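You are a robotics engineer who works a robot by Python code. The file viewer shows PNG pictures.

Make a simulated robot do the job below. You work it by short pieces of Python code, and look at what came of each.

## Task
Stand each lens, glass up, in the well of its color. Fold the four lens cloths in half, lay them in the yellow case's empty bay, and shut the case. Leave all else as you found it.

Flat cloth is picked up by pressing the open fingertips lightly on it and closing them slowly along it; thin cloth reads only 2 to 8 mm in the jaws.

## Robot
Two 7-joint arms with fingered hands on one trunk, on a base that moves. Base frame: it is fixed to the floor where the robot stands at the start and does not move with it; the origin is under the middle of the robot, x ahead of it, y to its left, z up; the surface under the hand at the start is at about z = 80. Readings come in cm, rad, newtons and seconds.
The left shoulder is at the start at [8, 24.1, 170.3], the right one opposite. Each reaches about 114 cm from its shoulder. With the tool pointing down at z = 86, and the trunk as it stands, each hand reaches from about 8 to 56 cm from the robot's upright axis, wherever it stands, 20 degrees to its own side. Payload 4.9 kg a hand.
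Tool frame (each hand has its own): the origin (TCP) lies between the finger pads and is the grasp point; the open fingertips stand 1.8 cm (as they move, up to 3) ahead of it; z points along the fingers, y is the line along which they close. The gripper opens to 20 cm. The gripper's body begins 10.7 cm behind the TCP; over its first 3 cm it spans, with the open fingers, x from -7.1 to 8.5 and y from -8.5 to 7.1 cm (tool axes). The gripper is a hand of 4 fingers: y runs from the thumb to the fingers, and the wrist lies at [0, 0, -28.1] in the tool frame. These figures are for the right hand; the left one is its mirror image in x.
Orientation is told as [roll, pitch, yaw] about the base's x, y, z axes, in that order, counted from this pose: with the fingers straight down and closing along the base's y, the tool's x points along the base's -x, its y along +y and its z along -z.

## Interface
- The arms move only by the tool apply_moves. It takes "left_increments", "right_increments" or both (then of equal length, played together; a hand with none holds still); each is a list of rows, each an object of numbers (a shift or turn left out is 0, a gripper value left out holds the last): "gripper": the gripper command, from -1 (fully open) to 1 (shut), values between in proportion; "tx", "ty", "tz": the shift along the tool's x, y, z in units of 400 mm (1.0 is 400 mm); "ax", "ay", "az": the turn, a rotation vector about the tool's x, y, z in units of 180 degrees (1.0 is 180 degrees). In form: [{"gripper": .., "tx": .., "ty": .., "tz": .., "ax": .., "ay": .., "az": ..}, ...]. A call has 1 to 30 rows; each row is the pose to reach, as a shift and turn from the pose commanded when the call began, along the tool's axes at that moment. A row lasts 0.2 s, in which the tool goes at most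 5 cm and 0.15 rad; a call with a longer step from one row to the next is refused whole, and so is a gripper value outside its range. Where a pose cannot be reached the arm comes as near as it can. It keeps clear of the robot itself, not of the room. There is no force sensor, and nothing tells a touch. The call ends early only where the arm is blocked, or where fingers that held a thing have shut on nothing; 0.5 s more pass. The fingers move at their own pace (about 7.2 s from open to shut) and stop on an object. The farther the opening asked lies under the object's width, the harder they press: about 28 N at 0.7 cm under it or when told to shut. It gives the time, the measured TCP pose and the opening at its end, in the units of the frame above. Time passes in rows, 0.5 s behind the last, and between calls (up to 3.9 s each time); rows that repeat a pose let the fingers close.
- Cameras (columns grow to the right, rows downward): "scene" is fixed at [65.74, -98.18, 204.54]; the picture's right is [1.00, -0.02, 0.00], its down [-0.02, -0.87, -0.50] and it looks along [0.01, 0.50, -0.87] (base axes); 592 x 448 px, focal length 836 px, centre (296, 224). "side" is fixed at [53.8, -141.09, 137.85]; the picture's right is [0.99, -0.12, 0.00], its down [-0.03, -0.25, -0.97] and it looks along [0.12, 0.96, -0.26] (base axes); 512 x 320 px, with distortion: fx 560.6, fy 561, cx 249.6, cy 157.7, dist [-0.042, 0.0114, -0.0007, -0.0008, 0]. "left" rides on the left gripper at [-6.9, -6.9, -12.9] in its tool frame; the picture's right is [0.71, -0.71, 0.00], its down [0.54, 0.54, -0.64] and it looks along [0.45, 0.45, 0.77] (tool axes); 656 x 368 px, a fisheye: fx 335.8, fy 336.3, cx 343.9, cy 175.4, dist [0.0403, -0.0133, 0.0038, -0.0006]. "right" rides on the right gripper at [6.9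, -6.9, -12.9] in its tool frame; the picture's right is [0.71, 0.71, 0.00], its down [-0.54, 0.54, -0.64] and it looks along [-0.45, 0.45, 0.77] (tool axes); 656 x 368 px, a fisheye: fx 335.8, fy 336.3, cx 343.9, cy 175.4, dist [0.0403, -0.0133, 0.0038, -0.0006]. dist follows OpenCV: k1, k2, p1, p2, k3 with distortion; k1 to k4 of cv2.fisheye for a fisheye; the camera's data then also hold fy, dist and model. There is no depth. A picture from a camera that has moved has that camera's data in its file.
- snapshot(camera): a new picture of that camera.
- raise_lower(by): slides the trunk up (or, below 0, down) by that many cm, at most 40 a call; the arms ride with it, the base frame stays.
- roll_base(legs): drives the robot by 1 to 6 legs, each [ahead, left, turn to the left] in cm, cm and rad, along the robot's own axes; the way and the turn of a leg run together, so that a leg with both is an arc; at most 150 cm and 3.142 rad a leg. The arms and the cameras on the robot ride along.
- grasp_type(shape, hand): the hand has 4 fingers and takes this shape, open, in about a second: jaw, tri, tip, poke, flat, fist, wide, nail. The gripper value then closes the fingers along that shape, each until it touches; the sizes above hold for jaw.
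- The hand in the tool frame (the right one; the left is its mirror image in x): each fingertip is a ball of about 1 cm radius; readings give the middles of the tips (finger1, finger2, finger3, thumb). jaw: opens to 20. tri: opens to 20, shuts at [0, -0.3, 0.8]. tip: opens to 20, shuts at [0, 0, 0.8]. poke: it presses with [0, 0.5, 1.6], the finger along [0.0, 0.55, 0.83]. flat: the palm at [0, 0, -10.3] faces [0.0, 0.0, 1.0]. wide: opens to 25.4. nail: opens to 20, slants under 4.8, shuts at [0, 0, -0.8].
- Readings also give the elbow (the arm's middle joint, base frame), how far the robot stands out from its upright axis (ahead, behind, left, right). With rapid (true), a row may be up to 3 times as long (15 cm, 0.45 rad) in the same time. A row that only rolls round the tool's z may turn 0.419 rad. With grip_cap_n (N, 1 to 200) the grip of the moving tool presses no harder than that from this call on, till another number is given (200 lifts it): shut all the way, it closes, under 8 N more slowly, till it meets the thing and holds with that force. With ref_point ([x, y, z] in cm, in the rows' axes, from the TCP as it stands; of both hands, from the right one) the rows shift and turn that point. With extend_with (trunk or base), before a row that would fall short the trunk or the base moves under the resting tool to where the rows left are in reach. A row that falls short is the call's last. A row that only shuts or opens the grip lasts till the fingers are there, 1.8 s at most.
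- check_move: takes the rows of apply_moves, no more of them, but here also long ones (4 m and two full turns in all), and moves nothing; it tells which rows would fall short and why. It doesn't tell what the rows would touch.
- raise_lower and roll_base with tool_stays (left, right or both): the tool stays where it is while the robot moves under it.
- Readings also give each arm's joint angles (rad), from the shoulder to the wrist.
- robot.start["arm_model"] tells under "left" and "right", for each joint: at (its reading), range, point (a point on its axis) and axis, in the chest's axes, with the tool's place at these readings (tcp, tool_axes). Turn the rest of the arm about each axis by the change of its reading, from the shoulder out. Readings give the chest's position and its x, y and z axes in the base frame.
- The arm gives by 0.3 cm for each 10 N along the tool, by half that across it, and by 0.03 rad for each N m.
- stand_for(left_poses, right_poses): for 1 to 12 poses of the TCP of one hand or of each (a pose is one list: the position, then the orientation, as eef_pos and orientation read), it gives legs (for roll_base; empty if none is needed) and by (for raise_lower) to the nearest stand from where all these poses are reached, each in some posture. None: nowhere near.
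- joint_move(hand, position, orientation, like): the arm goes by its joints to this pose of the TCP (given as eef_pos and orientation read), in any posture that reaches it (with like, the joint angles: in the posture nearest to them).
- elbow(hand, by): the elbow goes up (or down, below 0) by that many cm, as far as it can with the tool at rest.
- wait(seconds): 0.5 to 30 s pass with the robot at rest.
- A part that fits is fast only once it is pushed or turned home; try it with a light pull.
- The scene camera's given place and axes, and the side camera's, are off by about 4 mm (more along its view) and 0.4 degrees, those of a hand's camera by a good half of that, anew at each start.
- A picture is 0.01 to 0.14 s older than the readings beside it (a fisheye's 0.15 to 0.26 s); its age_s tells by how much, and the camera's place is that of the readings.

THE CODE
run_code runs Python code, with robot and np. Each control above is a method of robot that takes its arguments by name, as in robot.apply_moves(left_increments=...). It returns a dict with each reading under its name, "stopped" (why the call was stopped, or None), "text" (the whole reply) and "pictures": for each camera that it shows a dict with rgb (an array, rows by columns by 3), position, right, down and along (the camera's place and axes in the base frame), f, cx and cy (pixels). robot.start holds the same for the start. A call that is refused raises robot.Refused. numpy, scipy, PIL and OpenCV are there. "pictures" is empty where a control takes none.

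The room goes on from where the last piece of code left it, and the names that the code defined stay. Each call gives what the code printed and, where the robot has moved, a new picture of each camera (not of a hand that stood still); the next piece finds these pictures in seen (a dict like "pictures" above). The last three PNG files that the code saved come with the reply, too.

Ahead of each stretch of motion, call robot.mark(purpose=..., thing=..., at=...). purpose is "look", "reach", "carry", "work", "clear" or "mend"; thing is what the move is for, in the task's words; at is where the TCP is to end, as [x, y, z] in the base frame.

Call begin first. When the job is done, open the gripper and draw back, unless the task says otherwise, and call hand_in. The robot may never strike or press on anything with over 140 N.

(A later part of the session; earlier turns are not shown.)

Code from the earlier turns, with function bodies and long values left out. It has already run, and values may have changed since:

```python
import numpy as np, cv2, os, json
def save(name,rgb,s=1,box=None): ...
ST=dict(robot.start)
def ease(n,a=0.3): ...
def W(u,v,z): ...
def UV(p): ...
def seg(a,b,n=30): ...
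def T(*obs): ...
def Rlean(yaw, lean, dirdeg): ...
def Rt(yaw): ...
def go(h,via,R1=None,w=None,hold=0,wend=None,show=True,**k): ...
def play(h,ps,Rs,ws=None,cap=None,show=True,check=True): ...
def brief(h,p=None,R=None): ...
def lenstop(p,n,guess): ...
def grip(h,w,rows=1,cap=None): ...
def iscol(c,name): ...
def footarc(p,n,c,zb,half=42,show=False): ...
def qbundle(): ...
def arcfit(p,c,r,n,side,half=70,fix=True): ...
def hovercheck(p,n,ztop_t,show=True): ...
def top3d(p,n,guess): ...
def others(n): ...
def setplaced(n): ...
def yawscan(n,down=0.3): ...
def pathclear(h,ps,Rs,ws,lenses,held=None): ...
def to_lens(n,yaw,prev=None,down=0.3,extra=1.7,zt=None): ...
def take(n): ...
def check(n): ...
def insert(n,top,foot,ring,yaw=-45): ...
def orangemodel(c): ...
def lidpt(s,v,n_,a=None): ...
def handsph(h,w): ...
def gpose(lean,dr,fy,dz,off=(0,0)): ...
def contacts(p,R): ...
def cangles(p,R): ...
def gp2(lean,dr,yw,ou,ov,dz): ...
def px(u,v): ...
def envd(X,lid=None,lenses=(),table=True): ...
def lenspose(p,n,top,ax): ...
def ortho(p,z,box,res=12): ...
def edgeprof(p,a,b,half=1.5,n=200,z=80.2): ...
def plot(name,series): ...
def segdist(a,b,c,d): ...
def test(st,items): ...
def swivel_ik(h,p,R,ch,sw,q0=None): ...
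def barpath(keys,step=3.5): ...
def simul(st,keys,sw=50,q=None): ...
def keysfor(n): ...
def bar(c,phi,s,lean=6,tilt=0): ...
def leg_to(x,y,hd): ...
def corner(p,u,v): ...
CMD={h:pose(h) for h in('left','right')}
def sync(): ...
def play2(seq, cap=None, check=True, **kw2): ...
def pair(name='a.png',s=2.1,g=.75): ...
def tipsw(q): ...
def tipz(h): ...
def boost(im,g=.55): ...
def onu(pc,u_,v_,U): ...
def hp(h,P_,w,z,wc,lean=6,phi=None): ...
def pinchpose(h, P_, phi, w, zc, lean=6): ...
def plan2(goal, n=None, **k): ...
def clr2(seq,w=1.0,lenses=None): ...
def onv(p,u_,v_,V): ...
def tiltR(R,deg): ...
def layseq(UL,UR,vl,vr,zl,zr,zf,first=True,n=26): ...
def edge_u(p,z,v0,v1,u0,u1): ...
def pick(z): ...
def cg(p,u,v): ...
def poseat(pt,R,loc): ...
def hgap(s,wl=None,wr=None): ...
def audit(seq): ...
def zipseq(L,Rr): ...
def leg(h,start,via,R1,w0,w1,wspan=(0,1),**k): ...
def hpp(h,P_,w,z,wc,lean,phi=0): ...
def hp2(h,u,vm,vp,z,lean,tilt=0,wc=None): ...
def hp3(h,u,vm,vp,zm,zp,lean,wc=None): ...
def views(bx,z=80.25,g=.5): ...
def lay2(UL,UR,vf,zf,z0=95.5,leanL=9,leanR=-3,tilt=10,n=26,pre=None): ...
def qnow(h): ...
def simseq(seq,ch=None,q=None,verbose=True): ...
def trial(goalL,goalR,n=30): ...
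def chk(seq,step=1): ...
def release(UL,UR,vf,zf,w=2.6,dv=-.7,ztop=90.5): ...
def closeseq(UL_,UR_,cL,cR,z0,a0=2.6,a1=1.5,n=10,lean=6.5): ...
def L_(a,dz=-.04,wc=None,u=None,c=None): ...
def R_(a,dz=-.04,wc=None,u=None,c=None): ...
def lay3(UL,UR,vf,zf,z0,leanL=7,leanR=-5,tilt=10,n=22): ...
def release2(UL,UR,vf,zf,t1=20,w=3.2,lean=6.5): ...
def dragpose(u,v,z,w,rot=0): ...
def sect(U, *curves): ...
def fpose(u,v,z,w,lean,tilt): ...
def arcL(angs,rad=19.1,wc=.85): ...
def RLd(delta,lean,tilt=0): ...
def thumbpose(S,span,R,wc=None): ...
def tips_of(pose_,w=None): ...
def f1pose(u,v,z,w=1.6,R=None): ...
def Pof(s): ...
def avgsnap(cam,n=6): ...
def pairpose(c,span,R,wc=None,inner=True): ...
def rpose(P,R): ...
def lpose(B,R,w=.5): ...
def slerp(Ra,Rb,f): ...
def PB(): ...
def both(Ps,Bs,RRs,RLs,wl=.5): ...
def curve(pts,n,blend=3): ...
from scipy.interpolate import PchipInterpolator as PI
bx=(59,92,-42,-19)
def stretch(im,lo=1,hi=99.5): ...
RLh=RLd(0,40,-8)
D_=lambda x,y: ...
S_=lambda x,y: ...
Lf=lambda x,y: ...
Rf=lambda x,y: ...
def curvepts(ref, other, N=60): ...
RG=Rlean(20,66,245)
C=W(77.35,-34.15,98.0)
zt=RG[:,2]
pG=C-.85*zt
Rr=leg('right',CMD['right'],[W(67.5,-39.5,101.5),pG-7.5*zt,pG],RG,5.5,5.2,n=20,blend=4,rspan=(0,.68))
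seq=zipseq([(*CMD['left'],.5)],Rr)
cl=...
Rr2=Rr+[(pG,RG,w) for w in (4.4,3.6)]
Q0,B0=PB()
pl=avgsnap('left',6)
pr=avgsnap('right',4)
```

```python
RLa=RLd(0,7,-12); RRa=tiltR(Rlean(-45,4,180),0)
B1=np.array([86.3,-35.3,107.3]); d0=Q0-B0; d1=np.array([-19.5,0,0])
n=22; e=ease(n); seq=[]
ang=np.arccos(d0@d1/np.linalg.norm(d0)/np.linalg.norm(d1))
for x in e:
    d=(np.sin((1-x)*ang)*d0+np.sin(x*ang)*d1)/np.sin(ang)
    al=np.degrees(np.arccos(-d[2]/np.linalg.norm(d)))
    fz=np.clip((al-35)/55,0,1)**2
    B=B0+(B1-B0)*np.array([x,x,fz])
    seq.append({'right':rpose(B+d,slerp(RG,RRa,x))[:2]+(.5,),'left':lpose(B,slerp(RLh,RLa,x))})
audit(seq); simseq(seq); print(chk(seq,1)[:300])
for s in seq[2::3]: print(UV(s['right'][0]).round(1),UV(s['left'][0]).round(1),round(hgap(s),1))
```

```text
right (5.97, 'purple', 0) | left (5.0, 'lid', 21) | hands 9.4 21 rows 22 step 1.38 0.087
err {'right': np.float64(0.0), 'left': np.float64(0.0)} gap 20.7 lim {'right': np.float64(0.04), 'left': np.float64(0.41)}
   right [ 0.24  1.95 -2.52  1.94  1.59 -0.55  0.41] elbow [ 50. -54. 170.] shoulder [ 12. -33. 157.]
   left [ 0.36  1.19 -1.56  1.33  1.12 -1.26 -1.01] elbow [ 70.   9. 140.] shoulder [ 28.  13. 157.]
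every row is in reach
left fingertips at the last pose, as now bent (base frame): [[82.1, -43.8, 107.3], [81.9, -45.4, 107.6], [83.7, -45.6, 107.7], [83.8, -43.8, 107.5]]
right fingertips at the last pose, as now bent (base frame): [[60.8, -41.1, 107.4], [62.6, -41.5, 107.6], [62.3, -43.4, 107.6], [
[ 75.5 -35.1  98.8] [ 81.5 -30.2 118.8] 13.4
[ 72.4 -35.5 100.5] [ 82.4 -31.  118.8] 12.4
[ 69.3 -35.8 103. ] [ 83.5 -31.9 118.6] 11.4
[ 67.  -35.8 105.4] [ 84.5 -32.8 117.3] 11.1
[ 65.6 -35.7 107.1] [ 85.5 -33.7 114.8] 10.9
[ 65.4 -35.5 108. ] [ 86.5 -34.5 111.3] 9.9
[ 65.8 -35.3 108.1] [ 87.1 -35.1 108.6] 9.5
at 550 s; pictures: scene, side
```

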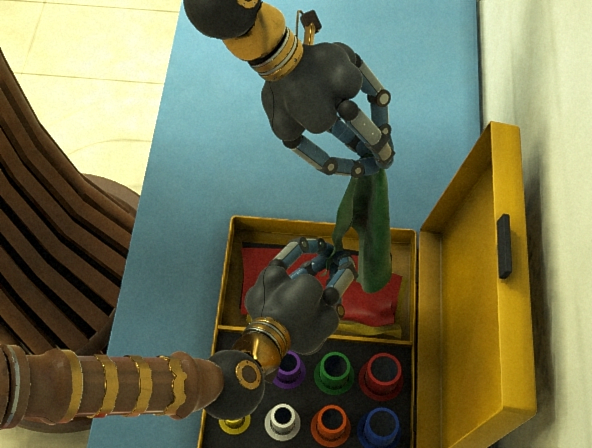

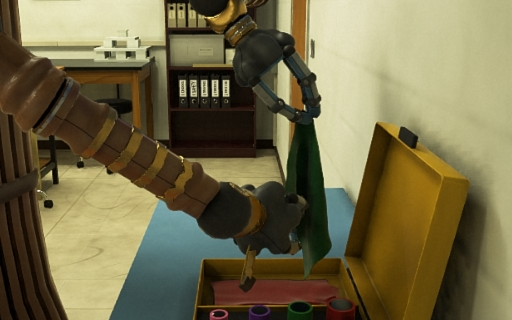

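```python
n=24; e=ease(n); seq=[]
RSm=Rlean(-45,45,180)
for x in e:
    d=(np.sin((1-x)*ang)*d0+np.sin(x*ang)*d1)/np.sin(ang)
    al=np.degrees(np.arccos(-d[2]/np.linalg.norm(d)))
    fz=np.clip((al-35)/55,0,1)**2
    B=B0+(B1-B0)*np.array([x,x,fz])
    Rr_=slerp(RG,RSm,x/.52) if x<.52 else slerp(RSm,RRa,(x-.52)/.48)
    seq.append({'right':rpose(B+d,Rr_)[:2]+(.5,),'left':lpose(B,slerp(RLh,RLa,x))})
audit(seq); simseq(seq); print(chk(seq,1)[:60])
q=None
for i in range(0,24,4): q=simseq(seq[i:i+4],q=q,verbose=False); print(q['right'].round(2))
```

```text
right (5.88, 'purple', 0) | left (5.0, 'lid', 23) | hands 9.4 23 rows 24 step 1.27 0.119
err {'right': np.float64(0.0), 'left': np.float64(0.0)} gap 20.6 lim {'right': np.float64(0.3), 'left': np.float64(0.41)}
   right [ 0.66  1.36 -1.89  1.93  1.19 -1.32  0.24] elbow [ 39. -67. 146.] shoulder [ 12. -33. 157.]
   left [ 0.36  1.19 -1.55  1.33  1.12 -1.26 -1.01] elbow [ 70.   9. 140.] shoulder [ 28.  13. 157.]
every row is in reach
left fingertips at the last pose, as n
[ 0.86  1.17 -2.19  1.47 -0.16  0.37  0.34]
[ 0.99  1.22 -2.27  1.9  -0.06 -0.31  0.46]
[ 0.97  1.12 -2.2   2.15  0.04 -1.04  0.56]
[ 0.84  1.25 -2.05  2.18  0.54 -1.2   0.48]
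[ 0.72  1.34 -1.93  2.05  1.   -1.27  0.33]
[ 0.66  1.36 -1.89  1.93  1.19 -1.32  0.24]
at 554 s; pictures: scene, side
```

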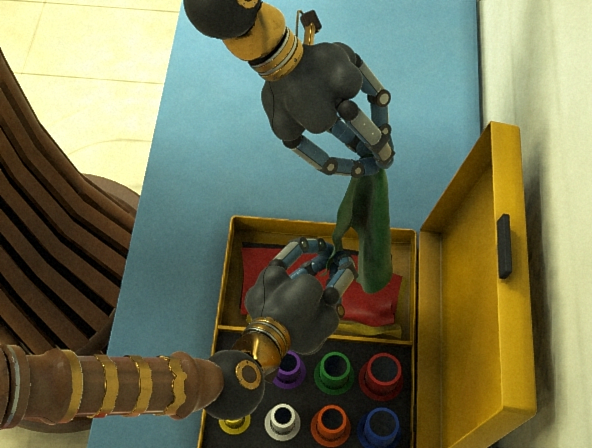

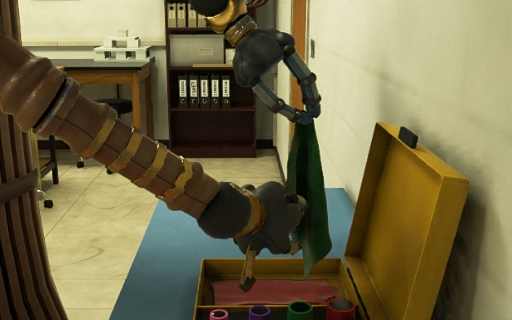

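```python
robot.mark(purpose='work',thing='green lens cloth',at=seq[-1]['right'][0].tolist())
r=play2(seq); print(np.round(ST['right_joint angles'],2))
pd=avgsnap('side',8); ps=avgsnap('scene',8)
pair('a.png',g=.6)
save('b.png',boost(ps['rgb'][170:380,200:470],.6),5)
save('c.png',boost(pd['rgb'][150:320,170:400],.55),5.5)
```

```text
right t=560.4 uv=[ 65.8  -35.32 108.16] rpy=[  3.   -2.8 -51.5] w=1.08 err=[-0.02 -0.02  0.05] rot=[ 0.1 -0.1 -0.1] chest z 156.95
     [[1.4, 0.11, 0.69], [-0.01, 1.37, 0.62], [-1.29, 0.05, 0.56], [-0.09, -1.26, 0.78]]
left t=560.4 uv=[ 87.13 -35.13 108.38] rpy=[  3.7  13.5 130. ] w=0.46 err=[-0.   -0.02  0.04] rot=[-0.1 -0.1  0.1] chest z 156.95
     [[-1.27, 0.01, 0.77], [-0.02, 1.18, 0.77], [1.34, 0.02, 0.89], [-0.03, -1.24, 0.86]]
[ 0.66  1.35 -1.88  1.95  1.18 -1.33  0.25]
at 566 s; pictures: scene, right, left, side, a.png, b.png, c.png
```

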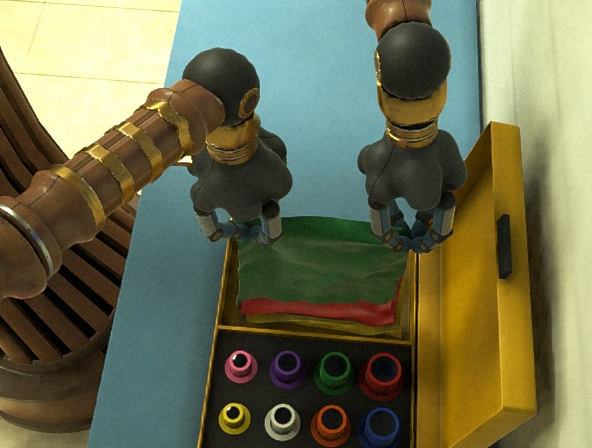

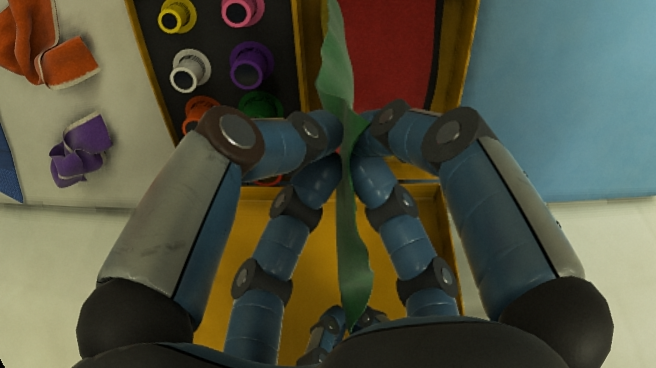

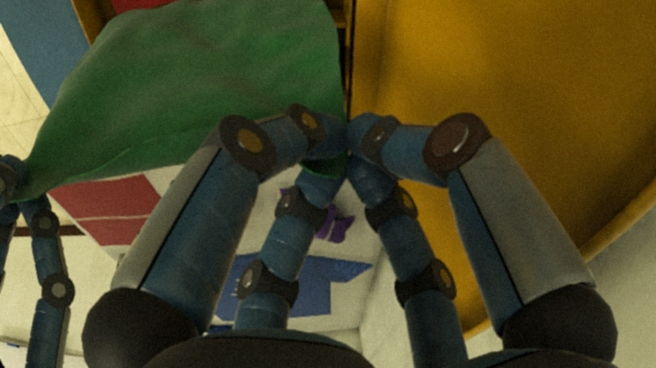

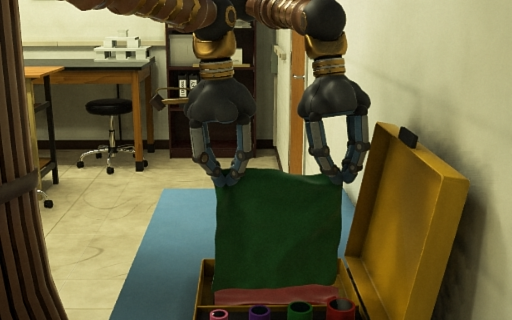

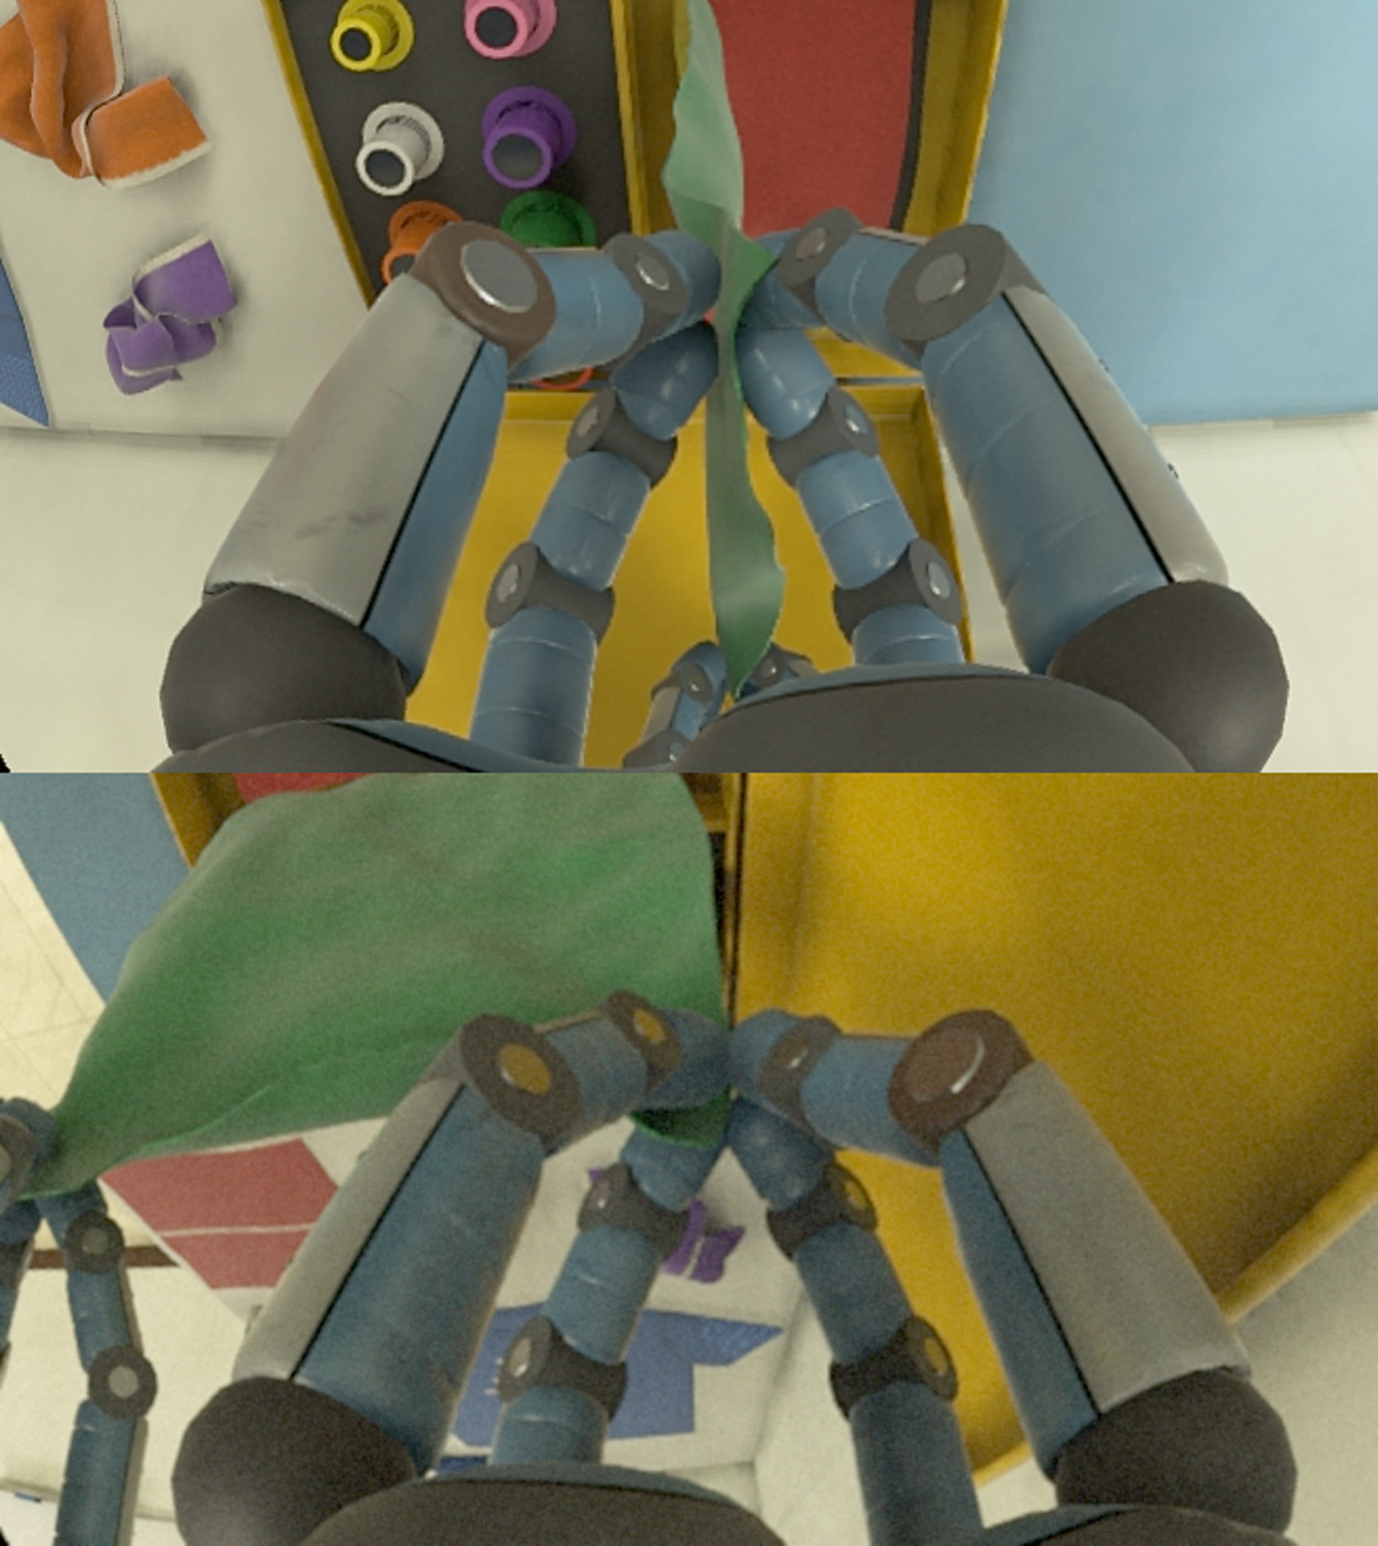

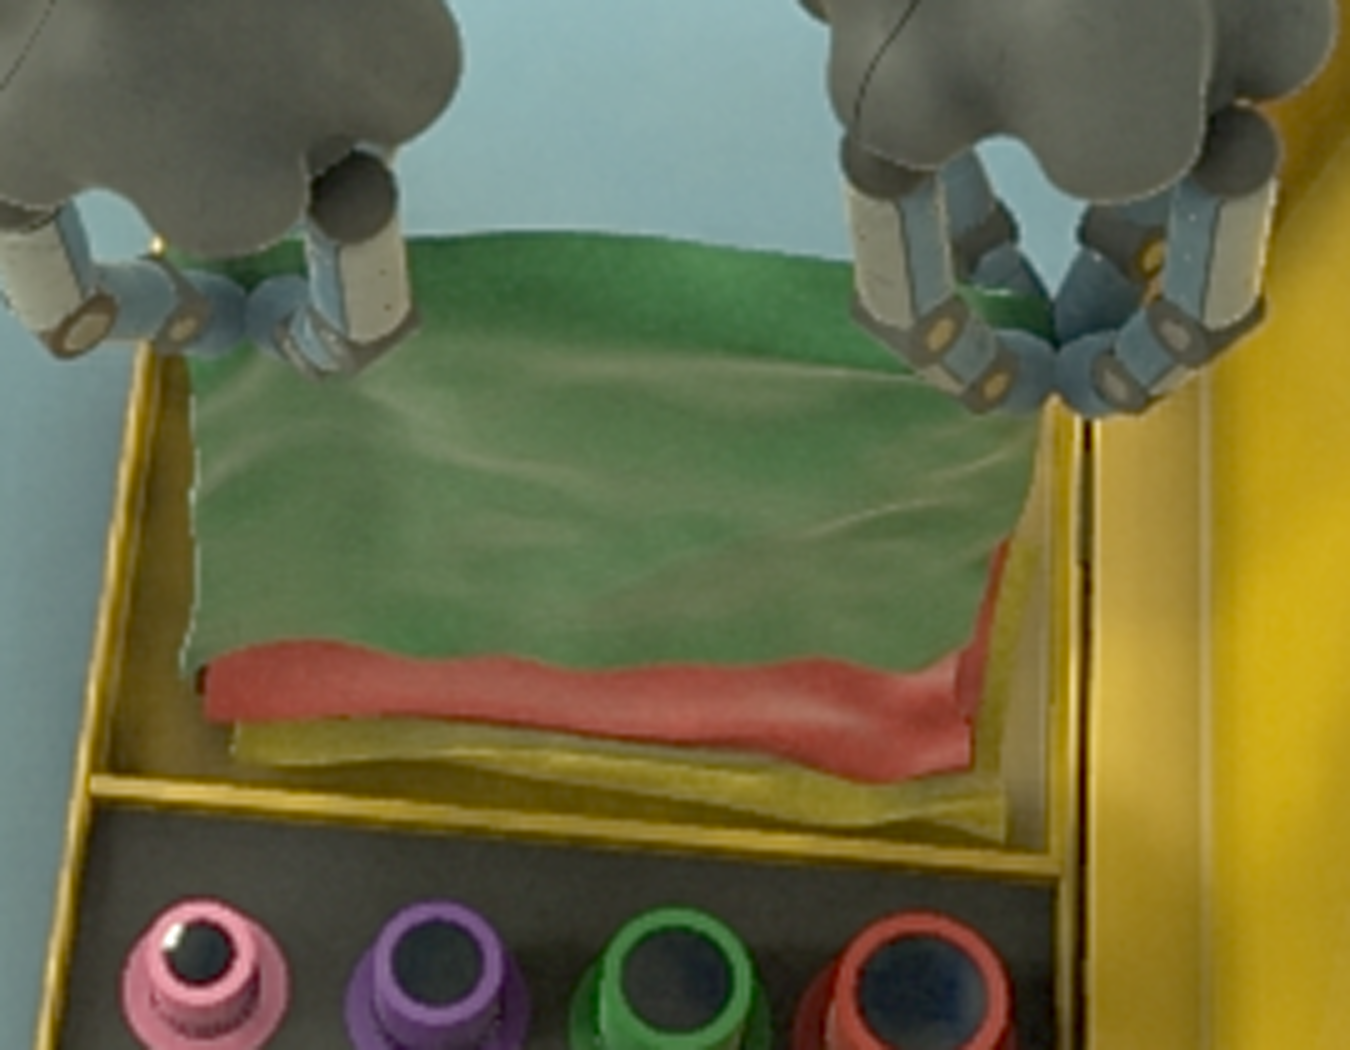

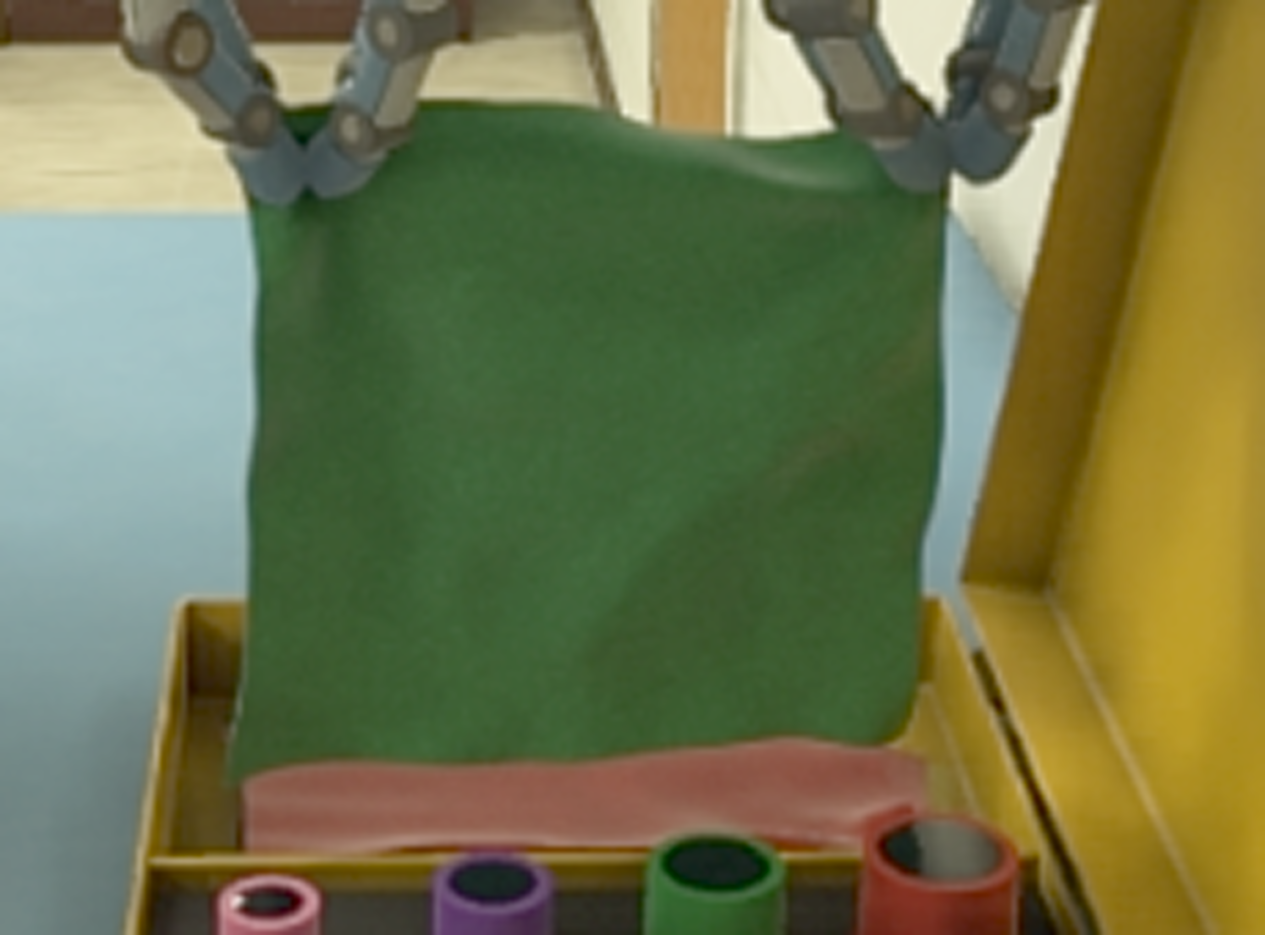

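```python
S_=lambda x,y:(ps,200+(x+.5)/5-.5,170+(y+.5)/5-.5)
D_=lambda x,y:(pd,170+(x+.5)/5.5-.5,150+(y+.5)/5.5-.5)
print('NT',T(S_(183,680),D_(228,787)))
for x in curvepts([D_(320,760),D_(450,762),D_(600,760),D_(780,738),D_(880,745),D_(908,725)],[S_(183,680),S_(230,655),S_(310,640),S_(400,655),S_(500,656),S_(600,670),S_(700,668),S_(820,657),S_(900,672),S_(950,650),S_(975,625)]): print(x)
print([x.round(2) for x in PB()])
```

```text
NT (array([ 63.  , -36.97,  85.14]), [0.1, 0.1])
([66.06, -35.67, 85.49], 0.01)
([70.65, -35.48, 85.29], 0.01)
([76.01, -35.48, 85.33], 0.06)
([82.31, -34.75, 85.78], 0.08)
([86.01, -34.3, 85.23], 0.03)
([87.12, -33.67, 85.69], 0.01)
[array([ 66.8, -35.3, 107.3]), array([ 86.3, -35.3, 107.3])]
at 566 s; pictures: none, as the robot has not moved
```

```python
Q0,B0=PB()
key=np.array([[0,107.3],[-1.2,106.2],[-1.5,105.3],[-.9,104.4],[.8,103.2],[4.2,100],[7.8,96.2],[10.8,92.8]])
tt=np.r_[0,np.cumsum(np.linalg.norm(np.diff(key,axis=0),axis=1))]; n=19; e=ease(n); K=PI(tt/tt[-1],key)(e)
RLb=RLd(0,8,-10); RRb=tiltR(Rlean(-45,0,180),0)
Ps=[(66.8,-35.3+dv+.2*min(1,4*x),z) for (dv,z),x in zip(K,e)]; Bs=[(86.3,-35.3+dv-.5*min(1,4*x),z) for (dv,z),x in zip(K,e)]
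def both5(Ps,Bs,RRs,RLs): return [{'right':rpose(P,RR)[:2]+(.5,),'left':lpose(B,RL,.5)} for P,B,RR,RL in zip(Ps,Bs,RRs,RLs)]
layA=both5(Ps,Bs,[slerp(RRa,RRb,f) for f in e],[slerp(RLa,RLb,f) for f in e])
audit(layA); simseq(layA); print(chk(layA,1)[:50])
robot.mark(purpose='carry',thing='green lens cloth',at=layA[-1]['left'][0].tolist())
r=play2(layA)
pd=avgsnap('side',8); ps=avgsnap('scene',8)
save('b.png',boost(ortho(ps,82.7,bx,40),.6),1)
save('c.png',boost(pd['rgb'][210:320,190:360],.55),8)
```

```text
right (7.71, 'case', 18) | left (1.84, 'lid', 18) | hands 7.9 18 rows 19 step 1.37 0.005
err {'right': np.float64(0.0), 'left': np.float64(0.0)} gap 17.5 lim {'right': np.float64(0.61), 'left': np.float64(0.74)}
   right [ 0.4   1.14 -1.96  1.64  1.08 -1.25  0.3 ] elbow [ 45. -57. 137.] shoulder [ 12. -33. 157.]
   left [ 0.52  1.03 -1.71  1.31  0.98 -1.11 -1.1 ] elbow [ 66.  16. 133.] shoulder [ 28.  13. 157.]
every row is in reach
left fingertips at the last 
right t=573.8 uv=[ 65.89 -24.27  93.74] rpy=[  0.1  -0.2 -51.4] w=1.08 err=[0.01 0.03 0.06] rot=[-0.1 -0.2 -0.1] chest z 157.01
     [[1.4, 0.11, 0.69], [-0.01, 1.37, 0.62], [-1.29, 0.05, 0.56], [-0.09, -1.26, 0.78]]
left t=573.8 uv=[ 87.18 -24.82  93.86] rpy=[  1.7  12.8 129.5] w=0.49 err=[ 0.07  0.03 -0.  ] rot=[-0.2  0.1 -0.1] chest z 157.01
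     [[-1.2, 0.05, 0.78], [-0.02, 1.18, 0.77], [1.34, 0.02, 0.89], [-0.03, -1.24, 0.86]]
at 579 s; pictures: scene, right, left, side, b.png, c.png
```

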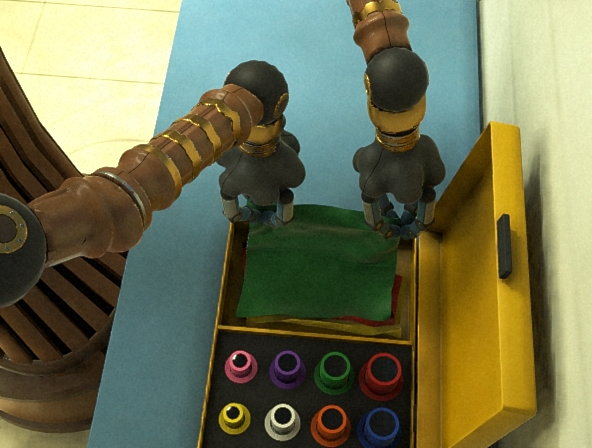

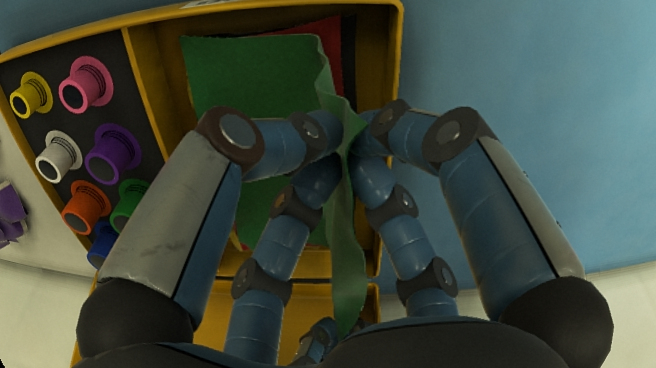

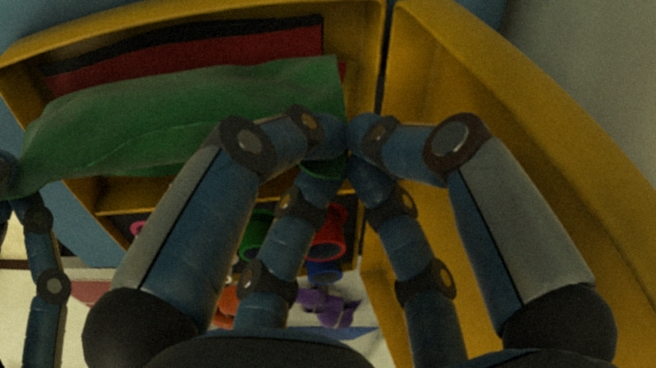

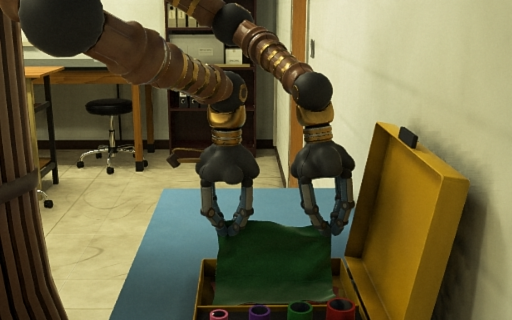

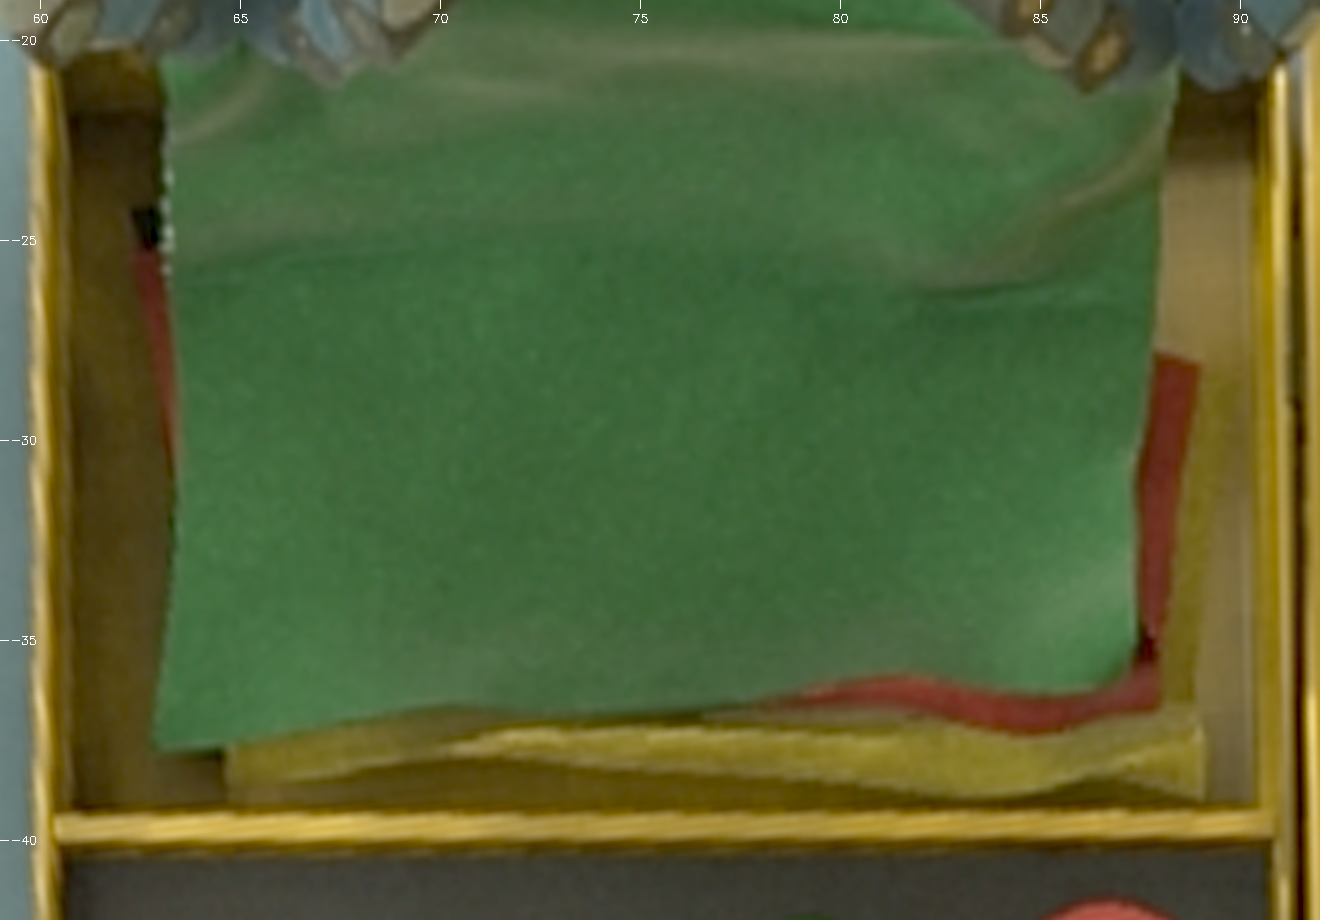

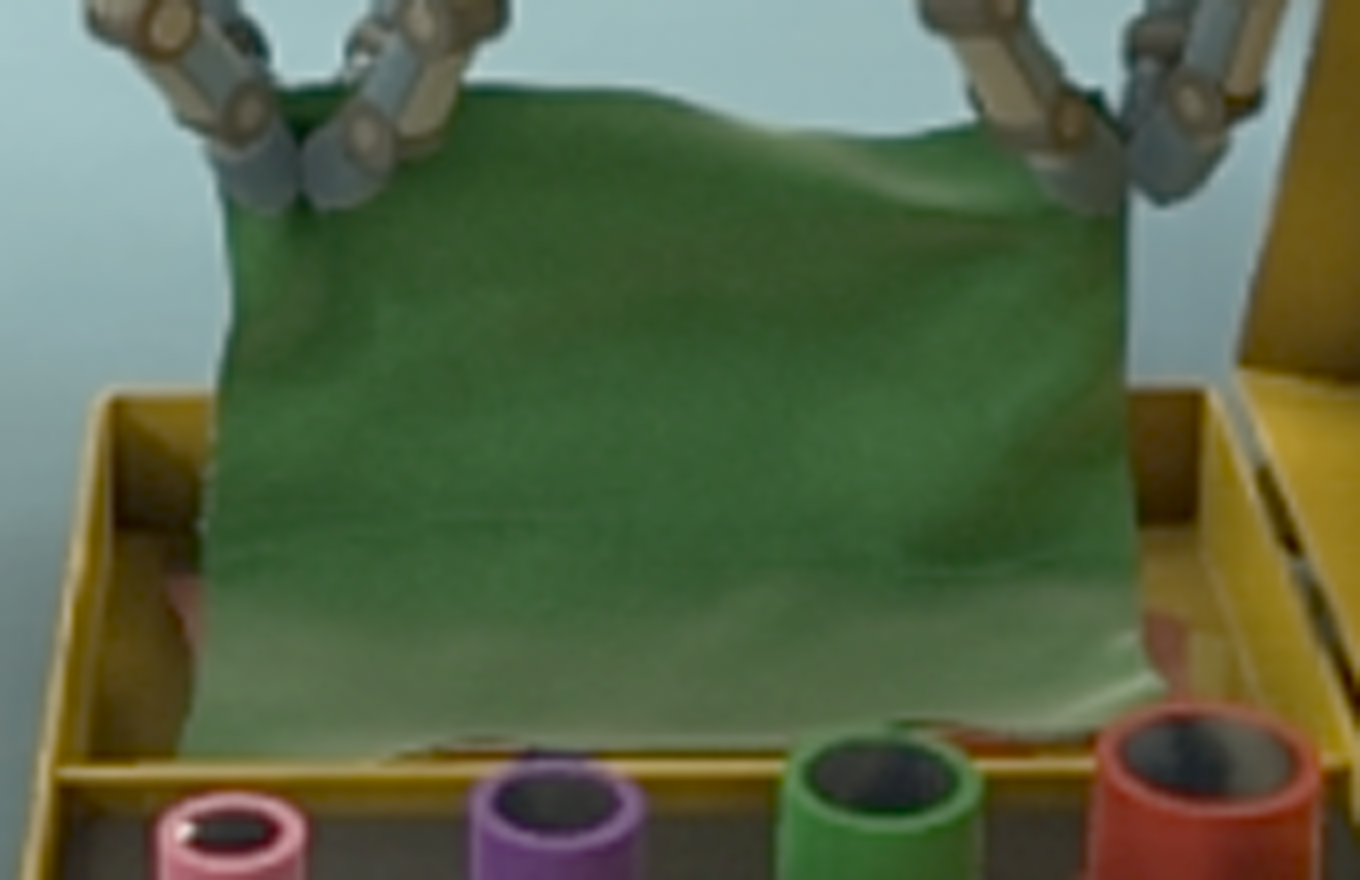

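```python
Q0,B0=PB(); n=13
Ps,e=curve([Q0,(66.7,-28.0,91.3),(66.6,-32.4,87.5),(66.6,-34.5,84.5)],n,3)
Bs,e=curve([B0,(86.3,-28.1,91.4),(86.4,-32.0,87.7),(86.4,-33.8,84.8)],n,3)
RLc=RLd(0,10,3); RRc=tiltR(Rlean(-45,0,180),14)
foldB=both5(Ps,Bs,[slerp(RRb,RRc,f) for f in e],[slerp(RLb,RLc,f) for f in e])
audit(foldB); simseq(foldB); t_=chk(foldB,1); print(t_[:50])
assert t_.startswith('every')
robot.mark(purpose='work',thing='green lens cloth',at=foldB[-1]['left'][0].tolist())
r=play2(foldB)
pd=avgsnap('side',8); ps=avgsnap('scene',8)
save('b.png',boost(ortho(ps,83,bx,40),.6),1)
save('c.png',boost(pd['rgb'][240:320,190:360],.55),8)
pair('a.png',g=.55)
```

```text
right (1.87, 'case', 12) | left (1.2, 'case', 12) | hands 7.7 12 rows 13 step 1.31 0.024
err {'right': np.float64(0.0), 'left': np.float64(0.0)} gap 17.5 lim {'right': np.float64(0.54), 'left': np.float64(0.58)}
   right [ 0.66  1.04 -2.03  1.45  1.26 -0.96 -0.2 ] elbow [ 36. -62. 133.] shoulder [ 12. -33. 157.]
   left [-0.05  1.02 -1.63  0.62  1.07 -1.07 -1.18] elbow [ 62.  -5. 133.] shoulder [ 28.  13. 157.]
every row is in reach
left fingertips at the last 
right t=587.2 uv=[ 65.7  -34.72  85.36] rpy=[  9.7   9.8 -50.3] w=1.08 err=[ 0.02 -0.01  0.01] rot=[-0.2  0.2  0.2] chest z 156.91
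     [[1.4, 0.11, 0.69], [-0.01, 1.37, 0.62], [-1.25, -0.15, 0.55], [-0.09, -1.26, 0.78]]
left t=587.2 uv=[ 87.17 -33.85  85.86] rpy=[ -9.3   4.8 128. ] w=0.46 err=[-0.    0.04 -0.04] rot=[ 0.1  0.  -0. ] chest z 156.91
     [[-1.2, 0.05, 0.78], [-0.02, 1.18, 0.77], [1.34, 0.02, 0.89], [-0.03, -1.24, 0.86]]
at 593 s; pictures: scene, right, left, side, b.png, c.png, a.png
```

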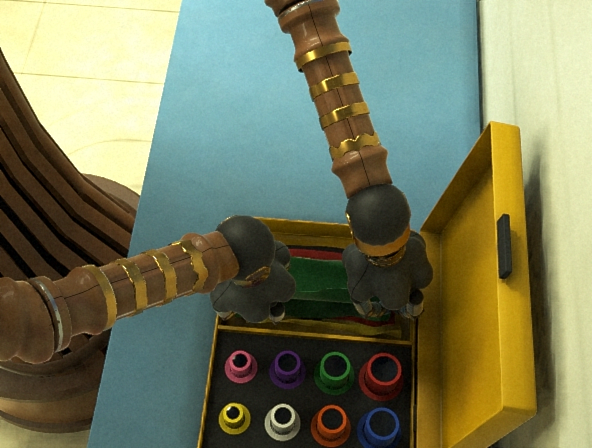

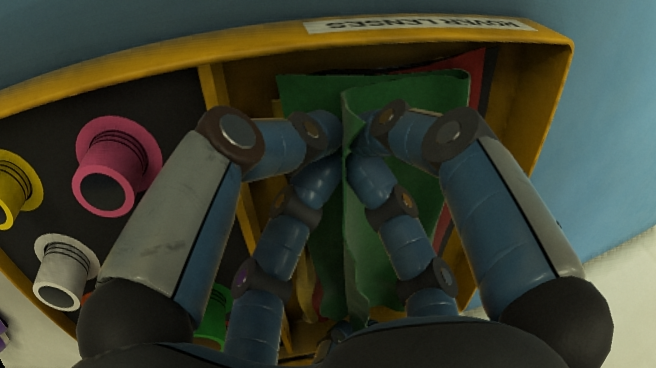

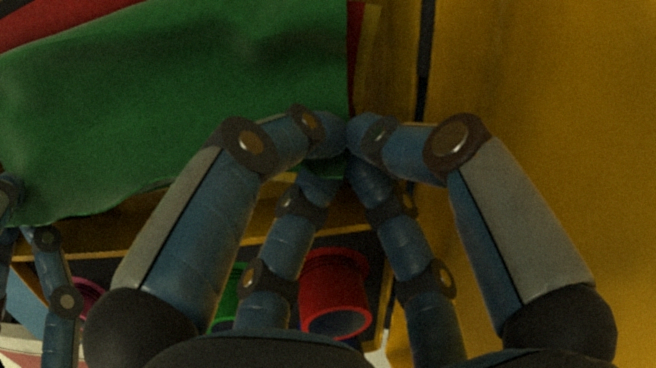

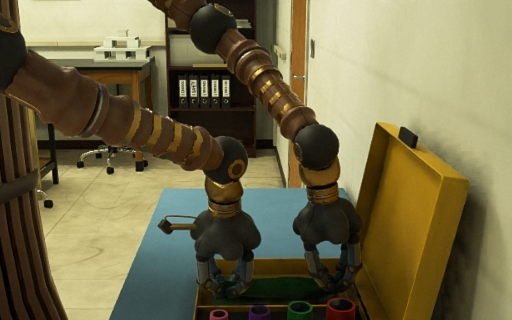

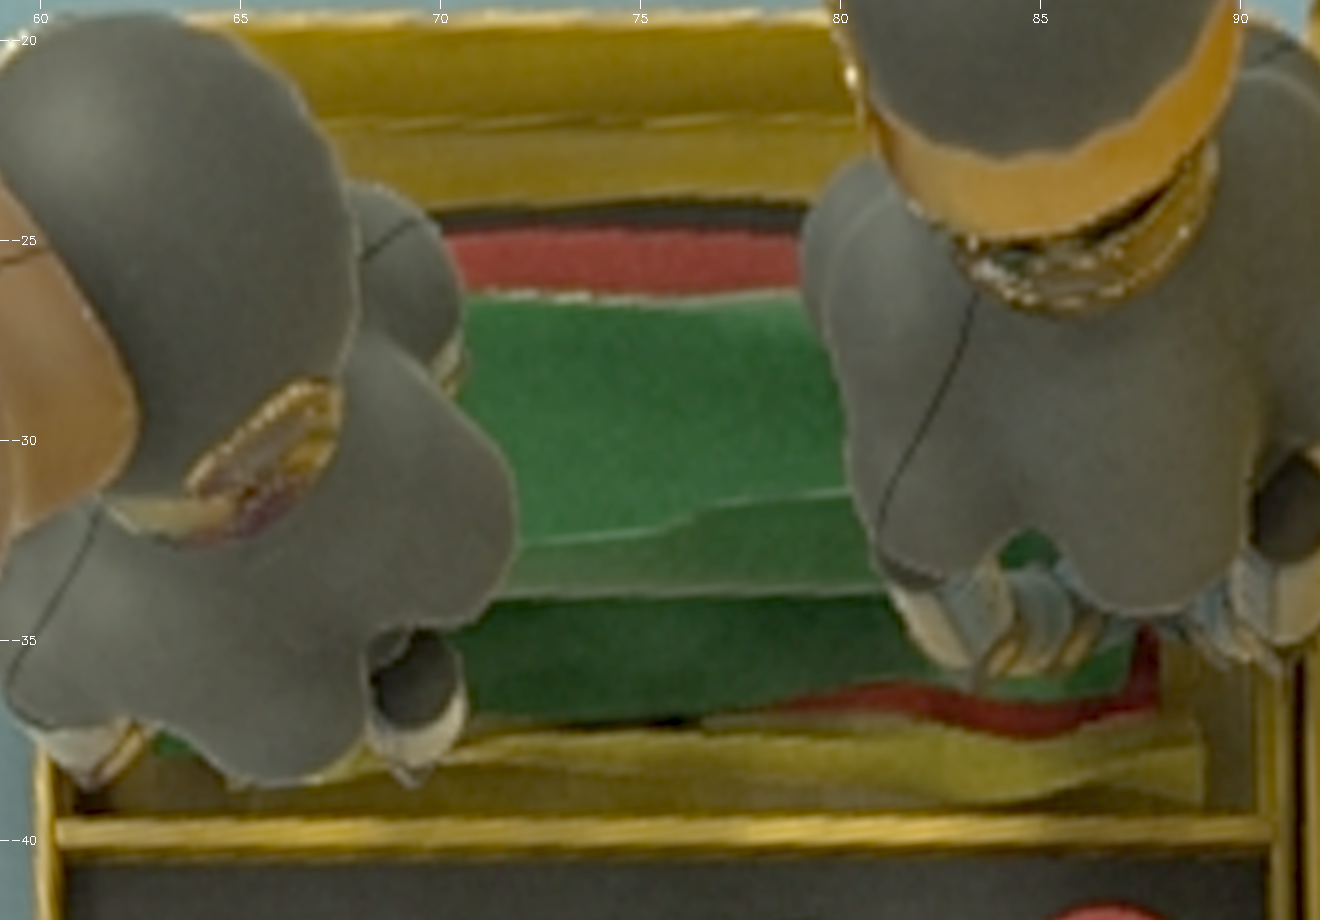

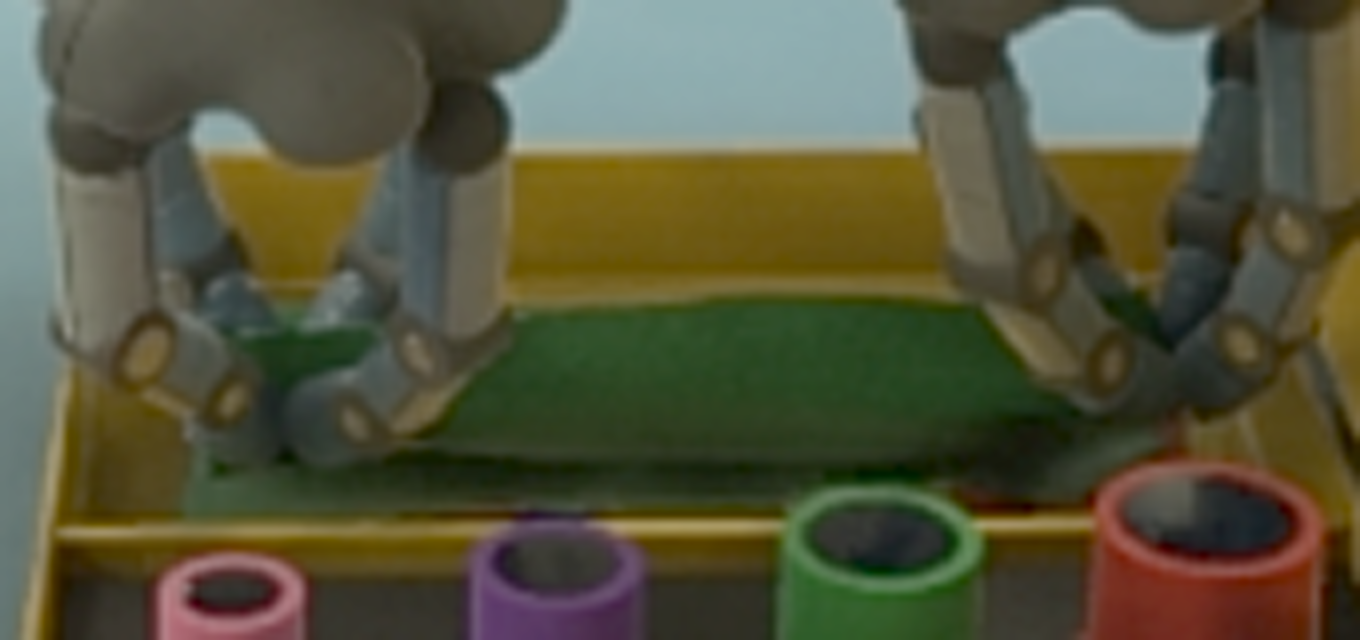

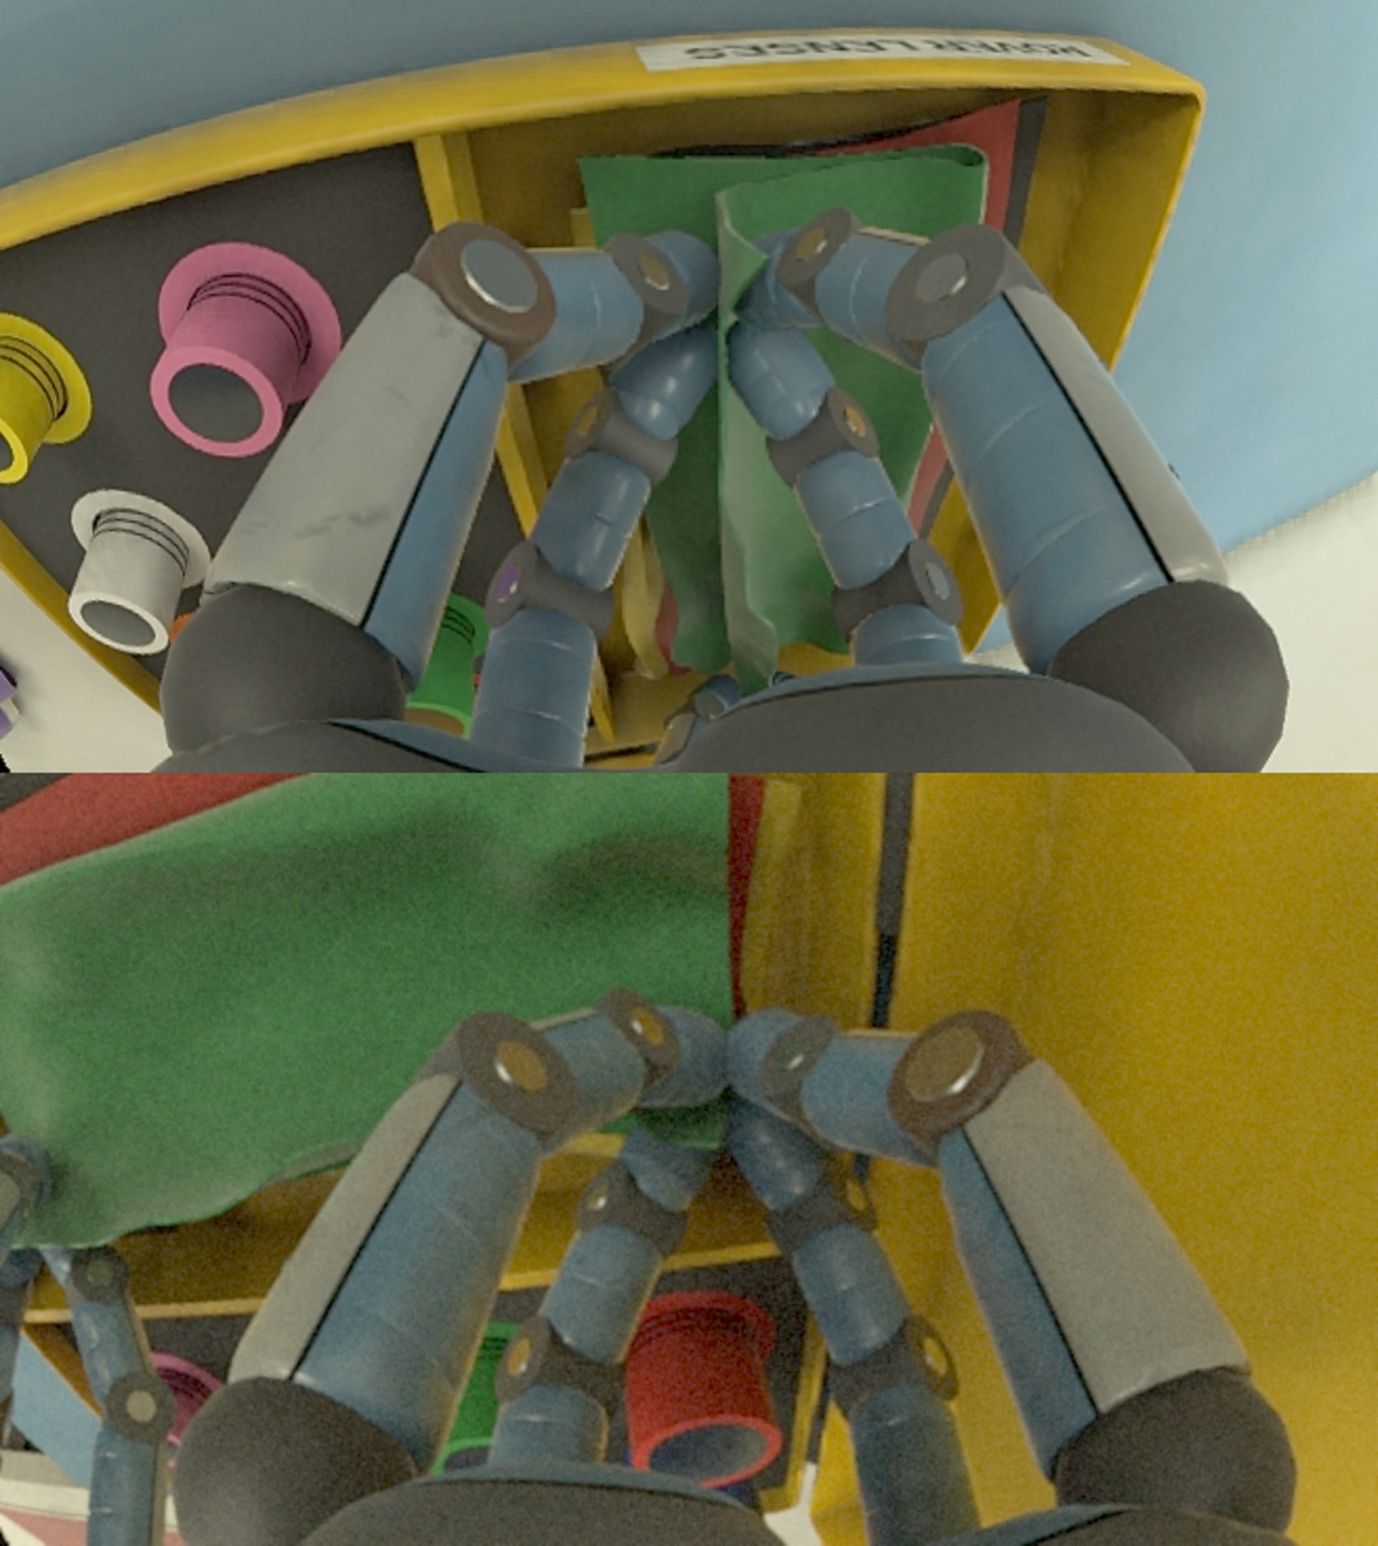

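```python
import inspect
print(PB())
print(CMD)
```

```text
(array([ 66.6, -34.5,  84.5]), array([ 86.4, -33.8,  84.8]))
{'left': (array([ 82.9294524 , -43.25436747,  85.89797121]), array([[ 0.61396615, -0.76894122,  0.17825531],
       [-0.78467578, -0.61907086,  0.03217443],
       [ 0.08561242, -0.15962664, -0.98345811]])), 'right': (array([ 61.47491693, -41.71069165,  85.35386024]), array([[-0.62754753,  0.77812554,  0.02654713],
       [ 0.75955316,  0.60436541,  0.24046092],
       [ 0.17106461,  0.17106461, -0.97029573]]))}
at 593 s; pictures: none, as the robot has not moved
```

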